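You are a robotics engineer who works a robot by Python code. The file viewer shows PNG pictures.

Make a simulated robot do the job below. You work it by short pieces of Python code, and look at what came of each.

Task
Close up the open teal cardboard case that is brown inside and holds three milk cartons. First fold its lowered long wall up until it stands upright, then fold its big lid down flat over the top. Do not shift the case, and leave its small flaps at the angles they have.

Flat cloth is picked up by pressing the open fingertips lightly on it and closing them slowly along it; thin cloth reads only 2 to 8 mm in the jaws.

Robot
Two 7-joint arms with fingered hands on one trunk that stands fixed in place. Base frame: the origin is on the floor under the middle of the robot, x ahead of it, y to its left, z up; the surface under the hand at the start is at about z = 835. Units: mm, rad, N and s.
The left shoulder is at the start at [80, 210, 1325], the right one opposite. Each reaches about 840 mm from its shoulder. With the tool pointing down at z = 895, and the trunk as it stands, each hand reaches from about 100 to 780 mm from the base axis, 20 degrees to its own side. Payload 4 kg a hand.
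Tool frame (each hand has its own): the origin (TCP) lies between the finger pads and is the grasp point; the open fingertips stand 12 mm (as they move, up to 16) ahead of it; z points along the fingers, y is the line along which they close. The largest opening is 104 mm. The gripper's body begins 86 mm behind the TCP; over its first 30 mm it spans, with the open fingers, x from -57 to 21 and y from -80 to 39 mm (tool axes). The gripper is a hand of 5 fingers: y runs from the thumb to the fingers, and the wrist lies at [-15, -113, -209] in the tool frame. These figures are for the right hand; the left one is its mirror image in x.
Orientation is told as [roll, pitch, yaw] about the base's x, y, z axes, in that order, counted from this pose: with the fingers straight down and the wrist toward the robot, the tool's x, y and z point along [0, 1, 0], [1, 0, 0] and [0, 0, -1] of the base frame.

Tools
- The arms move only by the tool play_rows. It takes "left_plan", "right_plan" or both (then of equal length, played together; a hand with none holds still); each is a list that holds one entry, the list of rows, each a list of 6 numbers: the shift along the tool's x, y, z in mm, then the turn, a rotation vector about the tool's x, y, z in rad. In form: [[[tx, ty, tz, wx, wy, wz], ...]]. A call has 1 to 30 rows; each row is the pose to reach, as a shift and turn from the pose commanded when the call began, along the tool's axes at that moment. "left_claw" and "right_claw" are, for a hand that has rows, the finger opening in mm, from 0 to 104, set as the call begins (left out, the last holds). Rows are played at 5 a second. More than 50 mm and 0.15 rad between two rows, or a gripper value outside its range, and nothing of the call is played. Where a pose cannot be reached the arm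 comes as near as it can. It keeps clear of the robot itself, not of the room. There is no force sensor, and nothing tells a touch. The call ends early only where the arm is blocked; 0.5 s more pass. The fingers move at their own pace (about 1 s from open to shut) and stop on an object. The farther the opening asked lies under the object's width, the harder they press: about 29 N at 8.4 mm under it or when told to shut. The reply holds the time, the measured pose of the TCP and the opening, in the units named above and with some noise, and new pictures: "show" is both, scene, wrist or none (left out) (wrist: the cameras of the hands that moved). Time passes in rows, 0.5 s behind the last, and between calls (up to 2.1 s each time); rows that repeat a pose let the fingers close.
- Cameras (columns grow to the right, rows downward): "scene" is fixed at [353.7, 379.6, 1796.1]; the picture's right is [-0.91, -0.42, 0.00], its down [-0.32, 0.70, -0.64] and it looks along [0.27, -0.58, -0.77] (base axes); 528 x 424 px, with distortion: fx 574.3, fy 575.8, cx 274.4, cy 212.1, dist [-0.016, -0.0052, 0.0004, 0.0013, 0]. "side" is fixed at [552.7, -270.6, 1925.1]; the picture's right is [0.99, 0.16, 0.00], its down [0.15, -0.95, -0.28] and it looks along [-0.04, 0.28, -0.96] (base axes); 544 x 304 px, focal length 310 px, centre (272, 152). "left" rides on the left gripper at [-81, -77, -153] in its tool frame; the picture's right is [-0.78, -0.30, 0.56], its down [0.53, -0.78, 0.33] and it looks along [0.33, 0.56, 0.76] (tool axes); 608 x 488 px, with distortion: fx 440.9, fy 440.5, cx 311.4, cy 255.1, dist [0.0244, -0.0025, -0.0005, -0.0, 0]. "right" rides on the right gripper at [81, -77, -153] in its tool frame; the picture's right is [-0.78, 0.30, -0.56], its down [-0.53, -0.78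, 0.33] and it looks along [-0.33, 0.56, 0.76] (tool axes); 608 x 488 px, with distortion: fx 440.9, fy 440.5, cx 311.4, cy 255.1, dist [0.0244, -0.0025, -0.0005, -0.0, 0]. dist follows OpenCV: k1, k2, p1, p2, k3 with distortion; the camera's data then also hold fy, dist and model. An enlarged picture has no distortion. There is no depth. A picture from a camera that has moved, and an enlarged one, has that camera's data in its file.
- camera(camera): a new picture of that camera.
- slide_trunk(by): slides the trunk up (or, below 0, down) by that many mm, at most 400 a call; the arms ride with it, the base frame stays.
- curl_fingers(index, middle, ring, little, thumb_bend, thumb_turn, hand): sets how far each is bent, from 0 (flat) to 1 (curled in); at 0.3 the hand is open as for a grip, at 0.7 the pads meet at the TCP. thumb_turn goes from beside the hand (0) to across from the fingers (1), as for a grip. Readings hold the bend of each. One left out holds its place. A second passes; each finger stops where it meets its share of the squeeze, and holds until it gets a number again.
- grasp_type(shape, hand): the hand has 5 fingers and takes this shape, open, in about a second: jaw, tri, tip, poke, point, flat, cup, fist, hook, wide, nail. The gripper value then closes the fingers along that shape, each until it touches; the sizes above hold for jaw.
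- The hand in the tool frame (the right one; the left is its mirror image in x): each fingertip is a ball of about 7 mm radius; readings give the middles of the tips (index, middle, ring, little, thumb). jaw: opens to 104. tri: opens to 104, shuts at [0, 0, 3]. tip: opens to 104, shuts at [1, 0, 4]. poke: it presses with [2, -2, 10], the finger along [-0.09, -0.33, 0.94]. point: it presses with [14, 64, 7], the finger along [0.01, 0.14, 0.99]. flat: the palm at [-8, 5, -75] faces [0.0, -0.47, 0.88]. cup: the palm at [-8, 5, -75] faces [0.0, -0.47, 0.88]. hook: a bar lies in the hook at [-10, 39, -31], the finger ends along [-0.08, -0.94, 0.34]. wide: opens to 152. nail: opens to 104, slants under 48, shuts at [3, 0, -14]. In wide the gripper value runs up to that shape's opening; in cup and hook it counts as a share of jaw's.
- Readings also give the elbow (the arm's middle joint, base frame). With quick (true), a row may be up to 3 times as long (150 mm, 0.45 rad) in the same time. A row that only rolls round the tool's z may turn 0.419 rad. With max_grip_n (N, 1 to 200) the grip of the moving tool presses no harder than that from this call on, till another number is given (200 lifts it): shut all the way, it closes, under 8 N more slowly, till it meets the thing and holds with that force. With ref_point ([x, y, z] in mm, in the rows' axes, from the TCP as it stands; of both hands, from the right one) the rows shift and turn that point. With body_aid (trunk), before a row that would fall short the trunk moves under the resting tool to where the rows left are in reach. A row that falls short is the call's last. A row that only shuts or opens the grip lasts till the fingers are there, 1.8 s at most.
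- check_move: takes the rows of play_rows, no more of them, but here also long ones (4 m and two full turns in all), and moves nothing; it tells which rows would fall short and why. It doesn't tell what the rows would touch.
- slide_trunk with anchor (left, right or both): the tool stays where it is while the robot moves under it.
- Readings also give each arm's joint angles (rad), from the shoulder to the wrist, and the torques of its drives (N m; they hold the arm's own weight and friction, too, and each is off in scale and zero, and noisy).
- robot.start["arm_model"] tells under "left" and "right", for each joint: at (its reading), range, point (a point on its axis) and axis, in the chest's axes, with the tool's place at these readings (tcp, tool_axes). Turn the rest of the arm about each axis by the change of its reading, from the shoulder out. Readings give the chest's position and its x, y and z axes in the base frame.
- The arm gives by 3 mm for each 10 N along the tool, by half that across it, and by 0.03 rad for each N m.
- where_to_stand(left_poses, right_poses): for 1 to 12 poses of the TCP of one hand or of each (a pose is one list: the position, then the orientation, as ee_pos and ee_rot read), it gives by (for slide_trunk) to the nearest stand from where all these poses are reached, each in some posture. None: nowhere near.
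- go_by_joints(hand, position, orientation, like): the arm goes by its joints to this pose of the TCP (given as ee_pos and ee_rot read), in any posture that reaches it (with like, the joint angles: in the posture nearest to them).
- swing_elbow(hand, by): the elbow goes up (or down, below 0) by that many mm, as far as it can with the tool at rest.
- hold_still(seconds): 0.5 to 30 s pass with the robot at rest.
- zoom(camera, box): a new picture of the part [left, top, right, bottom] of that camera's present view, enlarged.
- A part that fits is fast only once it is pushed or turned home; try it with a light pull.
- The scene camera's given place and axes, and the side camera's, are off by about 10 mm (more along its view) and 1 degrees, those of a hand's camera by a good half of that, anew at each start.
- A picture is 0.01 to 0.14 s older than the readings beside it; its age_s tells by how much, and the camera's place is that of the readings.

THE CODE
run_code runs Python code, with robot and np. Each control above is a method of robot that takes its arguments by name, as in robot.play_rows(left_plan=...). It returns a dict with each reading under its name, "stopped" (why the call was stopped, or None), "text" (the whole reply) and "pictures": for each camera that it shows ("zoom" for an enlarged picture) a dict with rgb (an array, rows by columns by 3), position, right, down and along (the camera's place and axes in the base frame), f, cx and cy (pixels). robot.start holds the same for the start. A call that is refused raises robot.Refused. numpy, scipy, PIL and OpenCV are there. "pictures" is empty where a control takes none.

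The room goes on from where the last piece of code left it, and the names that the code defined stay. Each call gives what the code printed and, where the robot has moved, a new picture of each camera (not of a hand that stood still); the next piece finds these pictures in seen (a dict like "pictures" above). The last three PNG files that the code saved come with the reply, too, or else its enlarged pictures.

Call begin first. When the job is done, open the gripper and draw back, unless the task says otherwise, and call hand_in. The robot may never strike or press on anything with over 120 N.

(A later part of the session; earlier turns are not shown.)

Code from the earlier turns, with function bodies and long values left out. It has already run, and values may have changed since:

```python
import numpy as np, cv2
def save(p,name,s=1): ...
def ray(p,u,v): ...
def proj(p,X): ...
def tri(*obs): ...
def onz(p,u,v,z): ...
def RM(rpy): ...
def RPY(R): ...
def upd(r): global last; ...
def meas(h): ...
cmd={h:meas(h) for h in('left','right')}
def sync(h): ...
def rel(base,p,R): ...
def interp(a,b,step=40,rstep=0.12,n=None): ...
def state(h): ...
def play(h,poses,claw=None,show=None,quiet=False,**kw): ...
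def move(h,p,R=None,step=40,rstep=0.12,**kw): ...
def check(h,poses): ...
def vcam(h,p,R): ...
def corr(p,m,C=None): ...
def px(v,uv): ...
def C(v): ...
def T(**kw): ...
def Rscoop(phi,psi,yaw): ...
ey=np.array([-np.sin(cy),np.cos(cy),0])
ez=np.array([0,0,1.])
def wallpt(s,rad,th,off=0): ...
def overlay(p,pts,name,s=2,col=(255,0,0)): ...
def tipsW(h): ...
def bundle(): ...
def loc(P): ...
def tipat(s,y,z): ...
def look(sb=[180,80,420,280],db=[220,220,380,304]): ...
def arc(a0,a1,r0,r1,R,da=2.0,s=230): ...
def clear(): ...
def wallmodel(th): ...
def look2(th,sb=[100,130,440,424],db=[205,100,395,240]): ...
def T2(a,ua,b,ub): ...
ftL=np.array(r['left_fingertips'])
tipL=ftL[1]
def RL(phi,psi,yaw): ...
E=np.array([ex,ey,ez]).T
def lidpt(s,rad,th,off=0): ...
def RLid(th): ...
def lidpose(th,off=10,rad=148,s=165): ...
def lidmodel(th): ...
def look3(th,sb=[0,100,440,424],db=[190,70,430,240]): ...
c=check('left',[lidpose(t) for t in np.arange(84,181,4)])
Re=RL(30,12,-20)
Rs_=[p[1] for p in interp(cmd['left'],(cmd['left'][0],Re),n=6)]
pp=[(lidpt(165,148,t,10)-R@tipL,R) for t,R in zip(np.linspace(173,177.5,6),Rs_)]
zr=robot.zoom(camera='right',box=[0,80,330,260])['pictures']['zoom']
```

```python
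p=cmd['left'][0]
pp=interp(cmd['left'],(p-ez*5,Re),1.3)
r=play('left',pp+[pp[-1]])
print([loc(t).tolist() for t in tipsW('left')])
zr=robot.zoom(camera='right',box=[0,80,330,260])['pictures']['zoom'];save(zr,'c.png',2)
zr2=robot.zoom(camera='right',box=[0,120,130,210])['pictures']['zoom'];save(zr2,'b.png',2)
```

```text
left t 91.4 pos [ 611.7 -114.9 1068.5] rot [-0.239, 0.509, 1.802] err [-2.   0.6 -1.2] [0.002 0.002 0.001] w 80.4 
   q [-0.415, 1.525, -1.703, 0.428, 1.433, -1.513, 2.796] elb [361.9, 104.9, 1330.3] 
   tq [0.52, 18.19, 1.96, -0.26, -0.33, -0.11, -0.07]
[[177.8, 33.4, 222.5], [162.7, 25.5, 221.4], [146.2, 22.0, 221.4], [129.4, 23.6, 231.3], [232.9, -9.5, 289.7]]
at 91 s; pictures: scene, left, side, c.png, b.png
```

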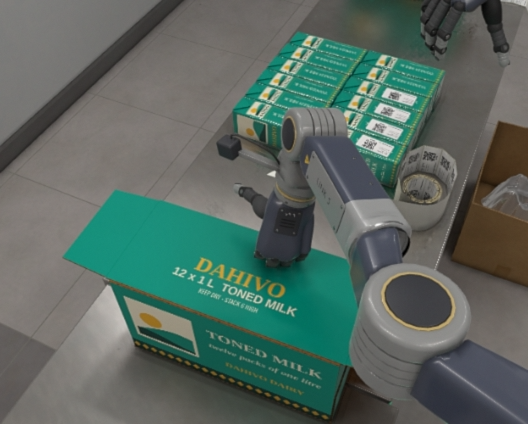

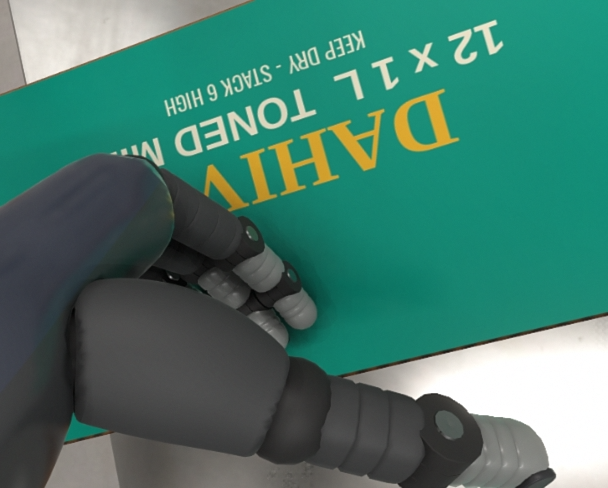

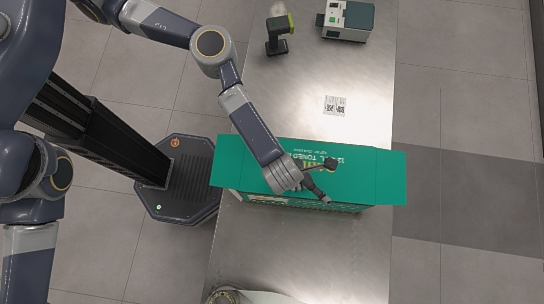

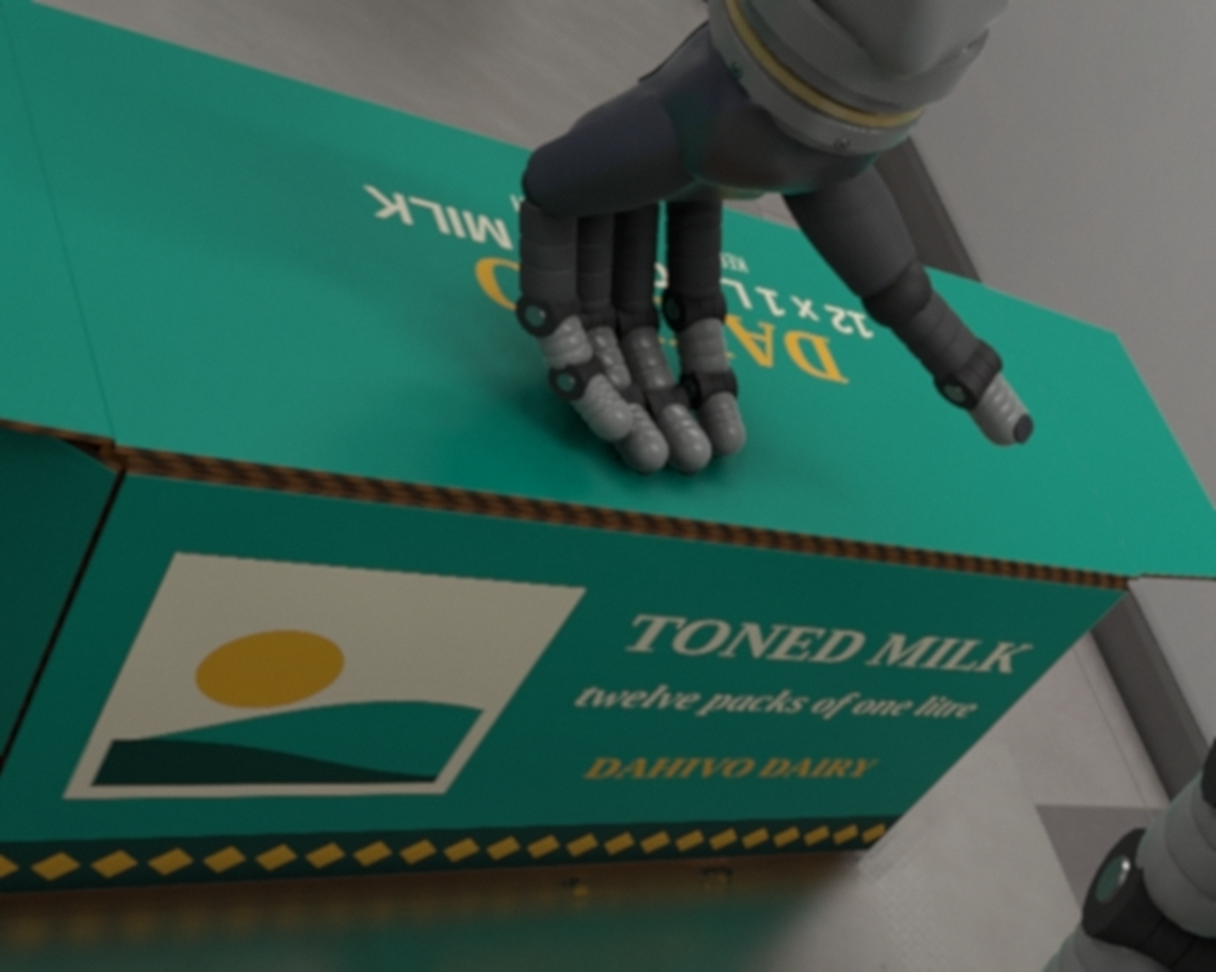

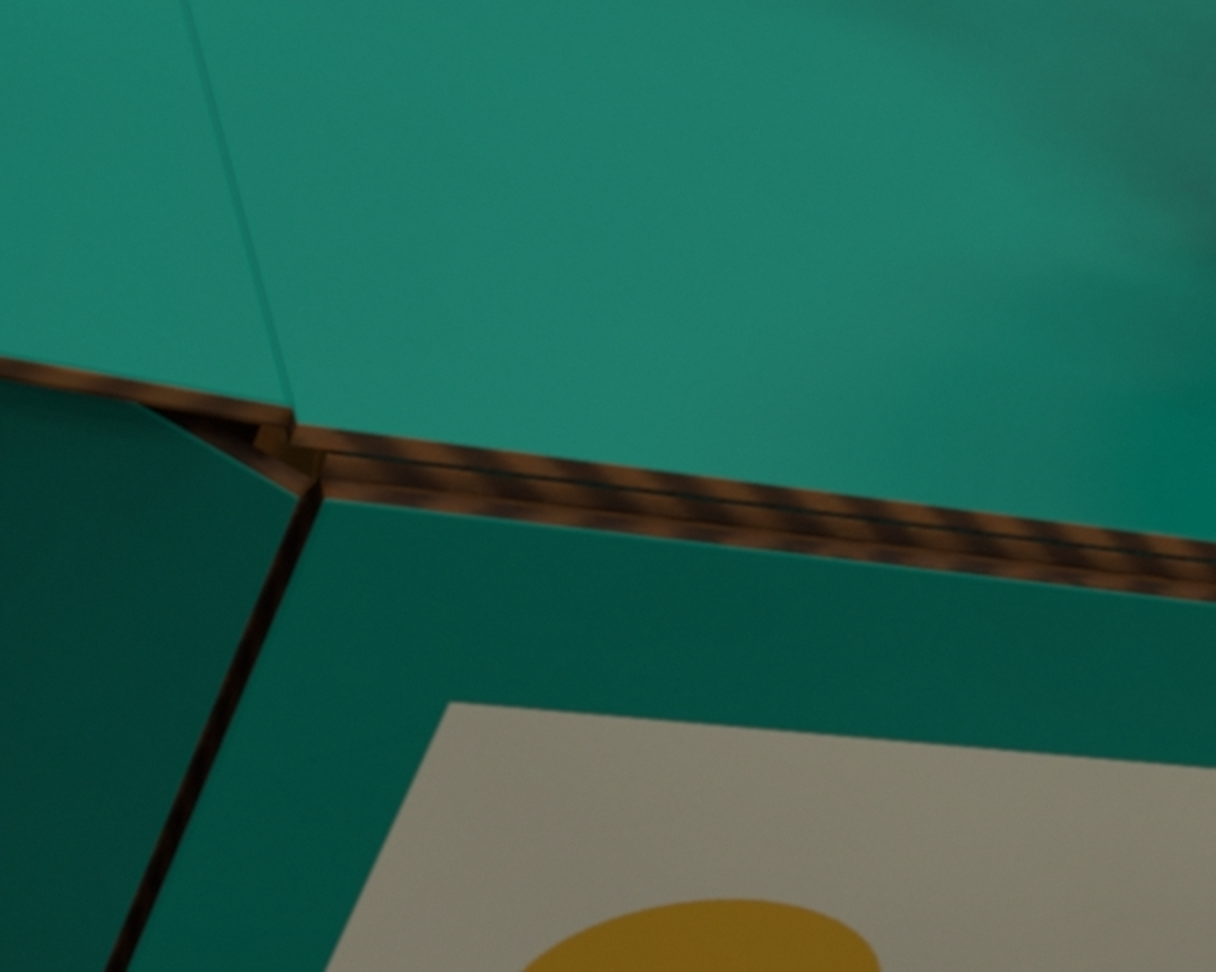

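```python
p=cmd['left'][0]
r=play('left',[(p-ez*0.5,Re),(p-ez*0.9,Re),(p-ez*0.9,Re)])
pp=interp(cmd['left'],(p+ez*20,Re),5)+interp((p+ez*20,Re),(p+ez*90+ey*30,Re),20)
r=play('left',pp)
zr2=robot.zoom(camera='right',box=[0,120,130,210])['pictures']['zoom'];save(zr2,'c.png',2)
pl=interp(cmd['left'],([520,260,1260],RL(40,14,-17)),35)
c=check('left',pl)
if 'every row' in c['text']: r=play('left',pl)
a,b=look3(180)
```

```text
left t 92.5 pos [ 611.4 -114.8 1068.6] rot [-0.239, 0.509, 1.802] err [-2.3  0.7 -0.2] [0.002 0.002 0.001] w 80.5 
   q [-0.415, 1.525, -1.703, 0.428, 1.433, -1.513, 2.796] elb [361.9, 104.9, 1330.3] 
   tq [-0.01, 16.93, 1.59, -0.6, -0.24, -0.1, -0.12]
left t 94.9 pos [ 609.5  -84.6 1158.9] rot [-0.241, 0.51, 1.802] err [-2.8  0.9 -0.8] [ 0.001 -0.     0.002] w 80.5 
   q [-0.279, 1.677, -1.62, 0.616, 1.435, -1.676, 2.812] elb [372.4, 147.4, 1373.1] 
   tq [0.04, 17.25, 2.61, -0.93, -0.39, -0.06, -0.12]
every row is in reach
left fingertips at the last pose, as now bent (base frame): [[524.0, 267.0, 1251.0], [509.0, 260.0, 1249.0], [492.0, 259.0, 1247.0], [474.0, 260.0, 1256.0], [571.0, 234.0, 1328.0]]
left t 97.6 pos [ 519.1  261.2 1260.3] rot [-0.313, 0.675, 1.668] err [-0.9  1.2  0.3] [-0.002  0.001 -0.   ] w 80.5 
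   q [1.021, 1.728, -1.216, 1.609, 1.585, -1.719, 2.471] elb [219.3, 474.0, 1388.7] 
   tq [-0.02, 12.96, 5.21, -1.03, -0.37, 0.11, -0.02]
at 98 s; pictures: scene, left, side, c.png, a.png, b.png
```

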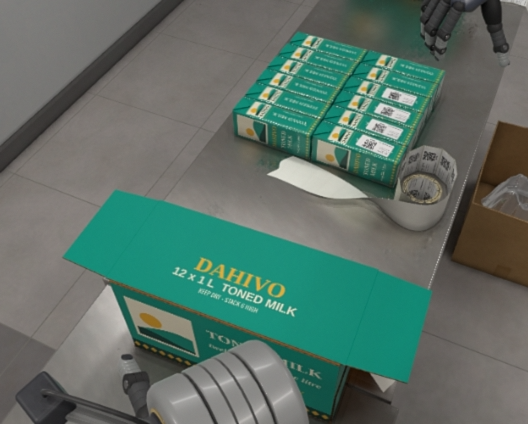

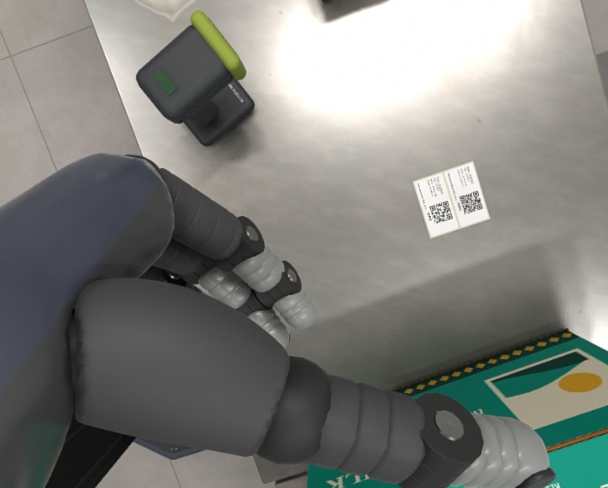

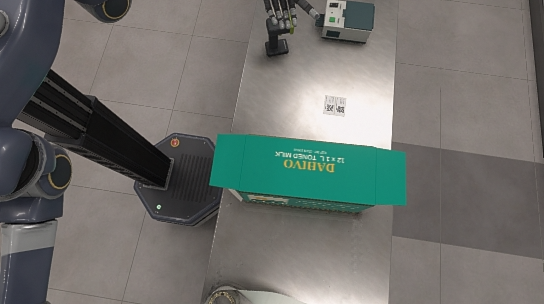

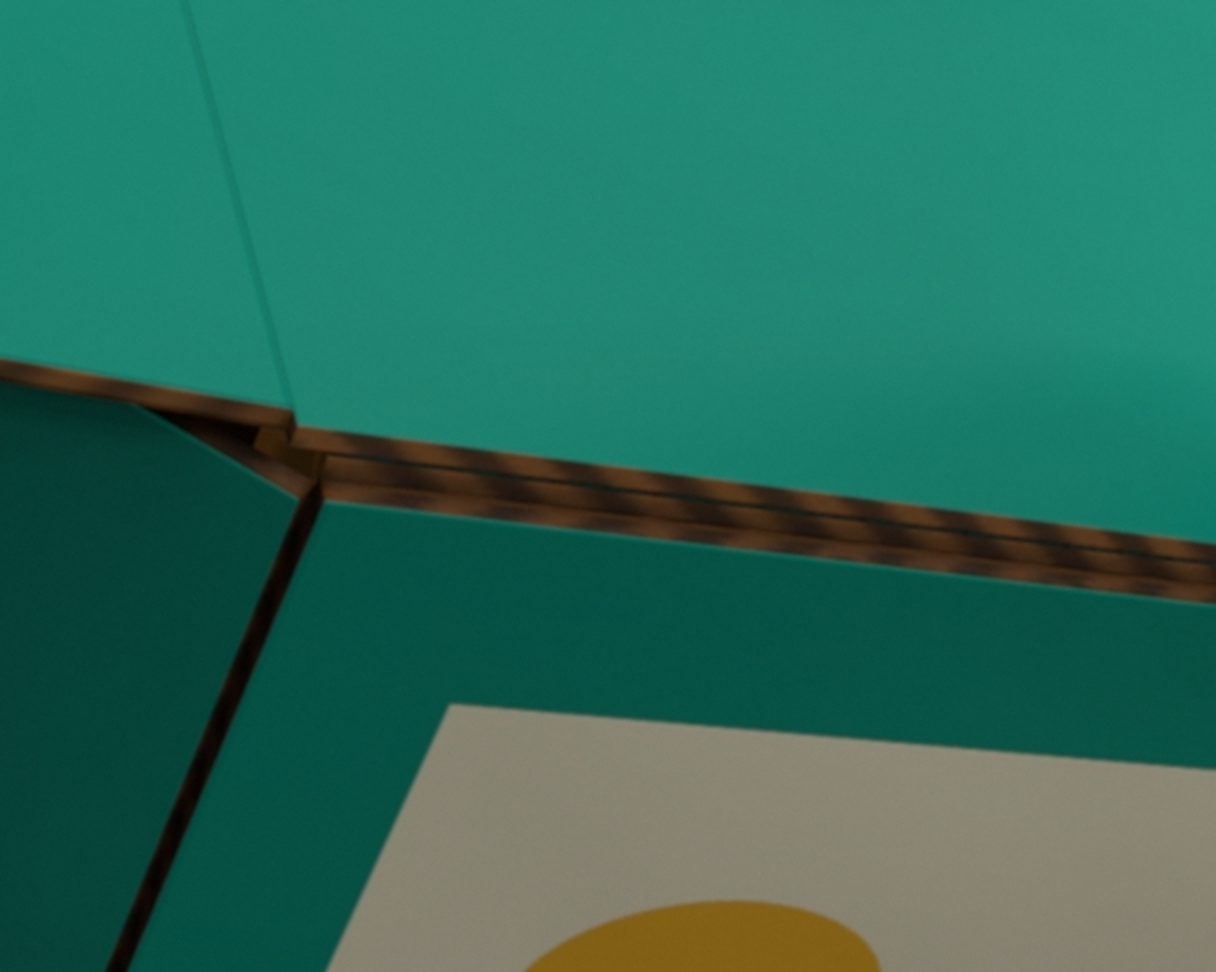

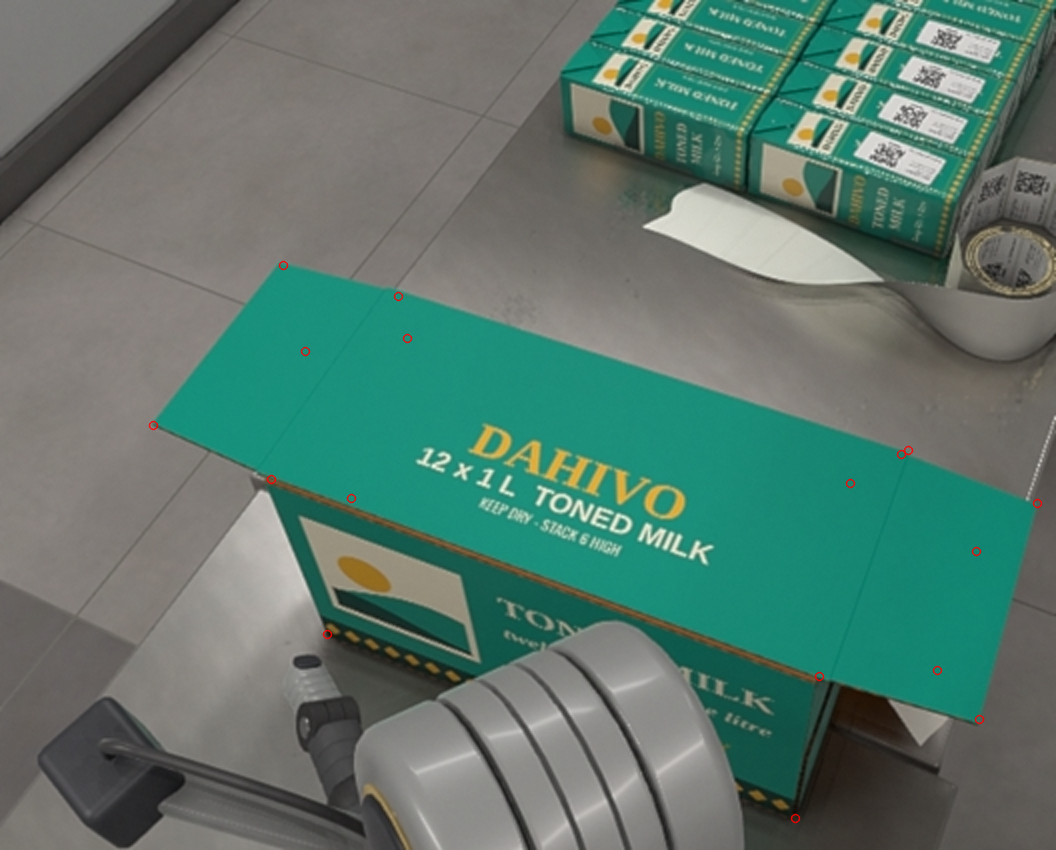

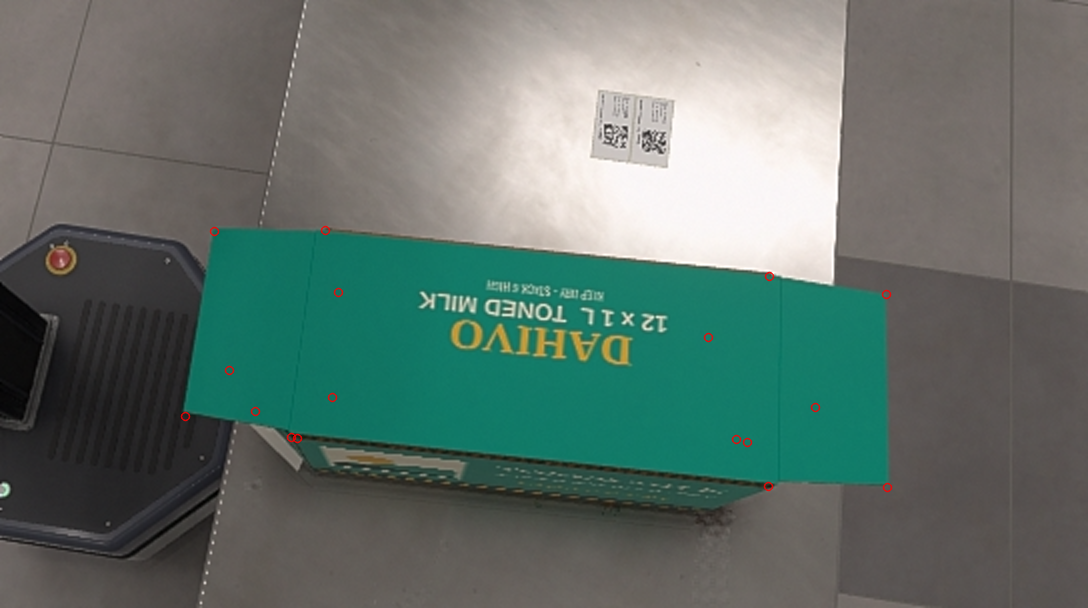

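```python
pl=interp(cmd['left'],([420,400,1300],RM([0,0,-0.5])),35)
c=check('left',pl)
if 'every row' in c['text']: r=play('left',pl)
upd(robot.grasp_type(shape='jaw',hand='left'));upd(robot.grasp_type(shape='jaw',hand='right'))
r=upd(robot.hold_still(seconds=6));print(r['left_width'],r['right_width'])
fr=robot.camera(camera='right')['pictures']['right']
overlay(corr(fr,'right'),np.array(list(wallmodel(90).values())+list(lidmodel(180).values())),'c.png')
a,b=look3(180)
```

```text
every row is in reach
left fingertips at the last pose, as now bent (base frame): [[424.0, 390.0, 1295.0], [429.0, 406.0, 1295.0], [438.0, 420.0, 1299.0], [442.0, 434.0, 1313.0], [331.0, 381.0, 1315.0]]
left t 102.6 pos [ 420.1  399.  1299.1] rot [0.002, -0.001, -0.498] err [ 0.1 -1.  -0.9] [ 0.001 -0.002  0.002] w 80.5 
   q [1.461, 1.524, -0.871, 1.59, 1.763, -1.658, -0.309] elb [97.0, 511.8, 1314.6] 
   tq [0.28, 12.56, 4.85, -0.25, 0.17, 0.8, 0.0]
97.0 103.8
at 111 s; pictures: scene, right, left, side, c.png, a.png, b.png
```

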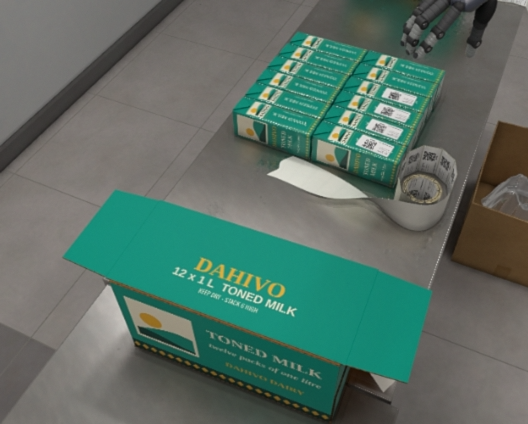

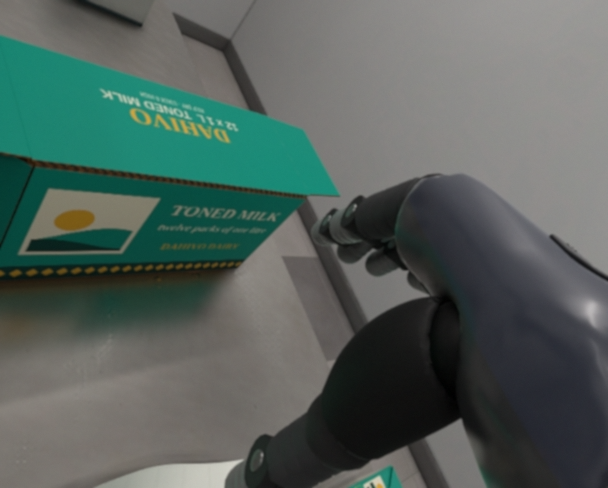

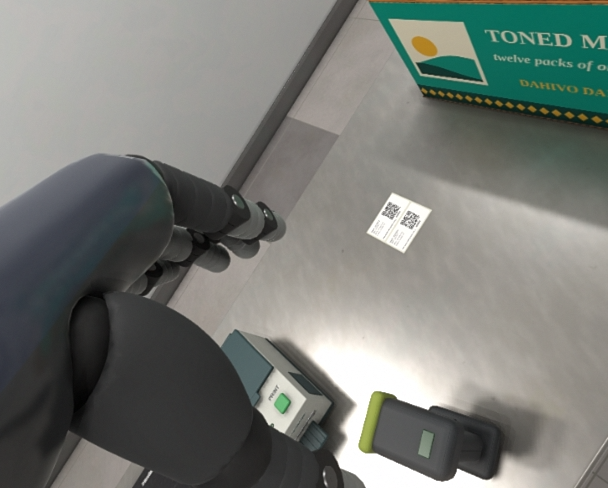

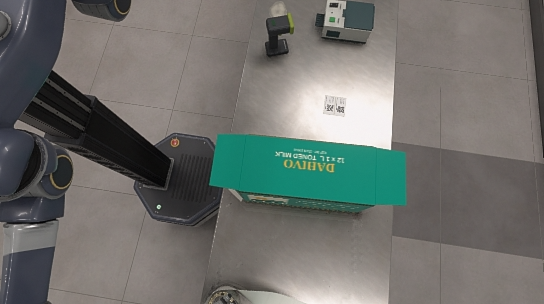

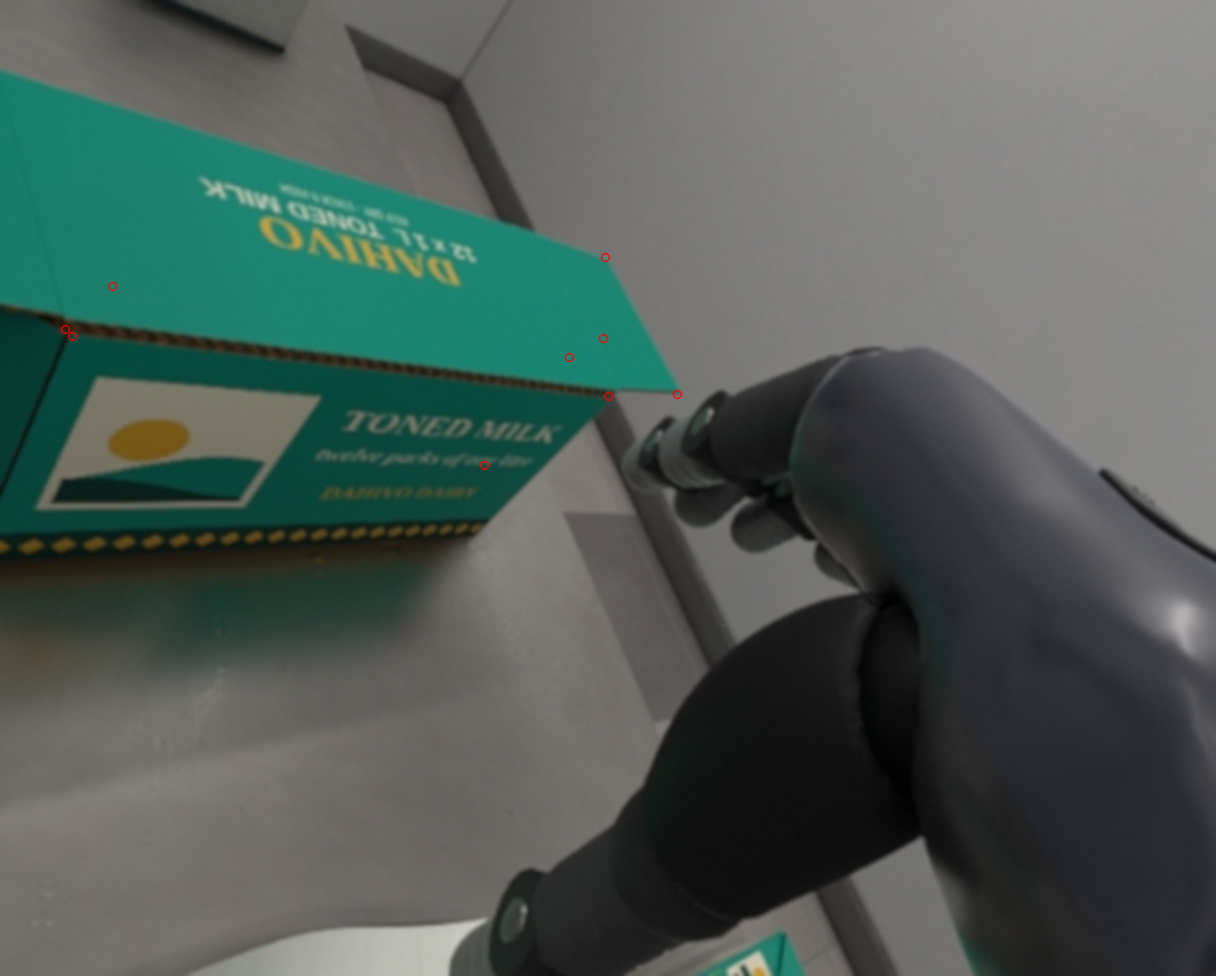

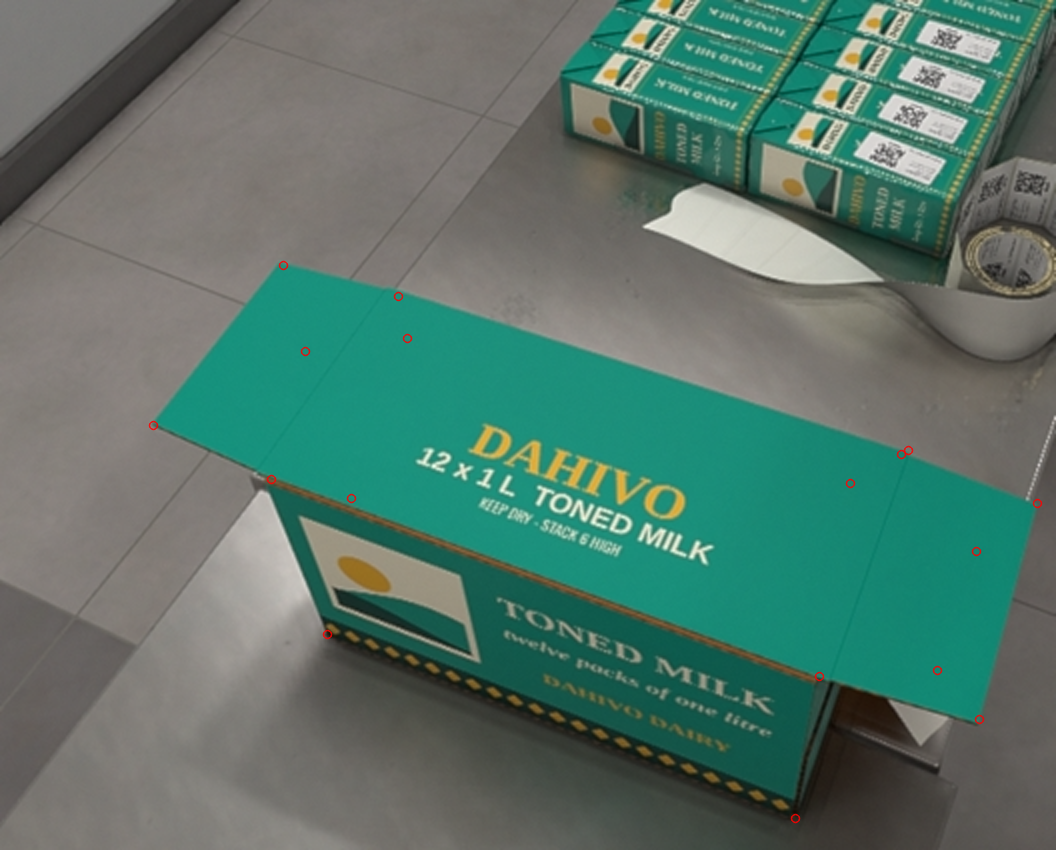

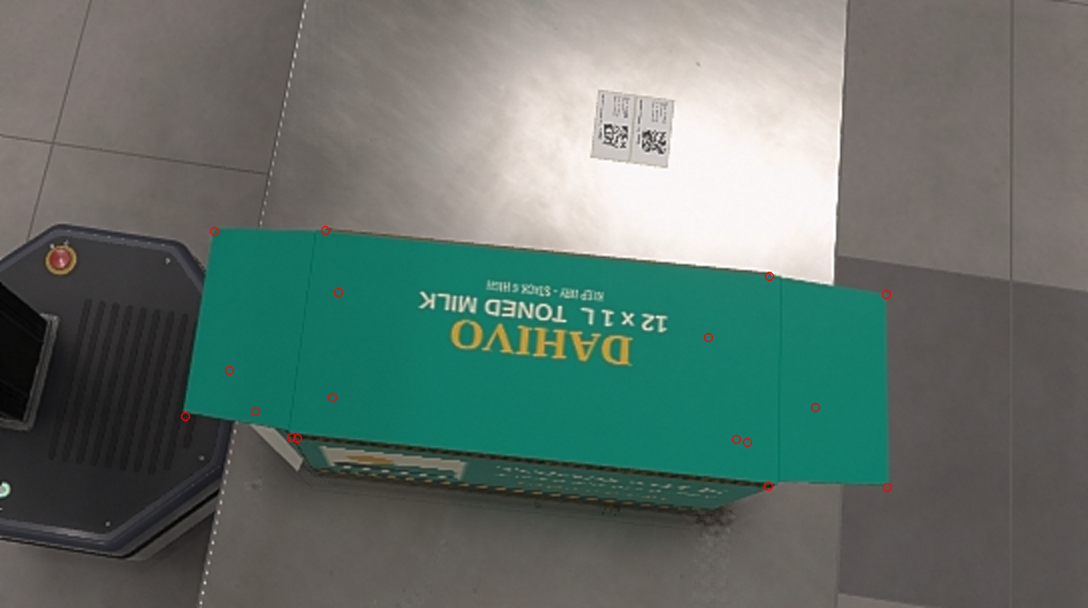

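Request:
hand_in()

```text
Handed in.
```

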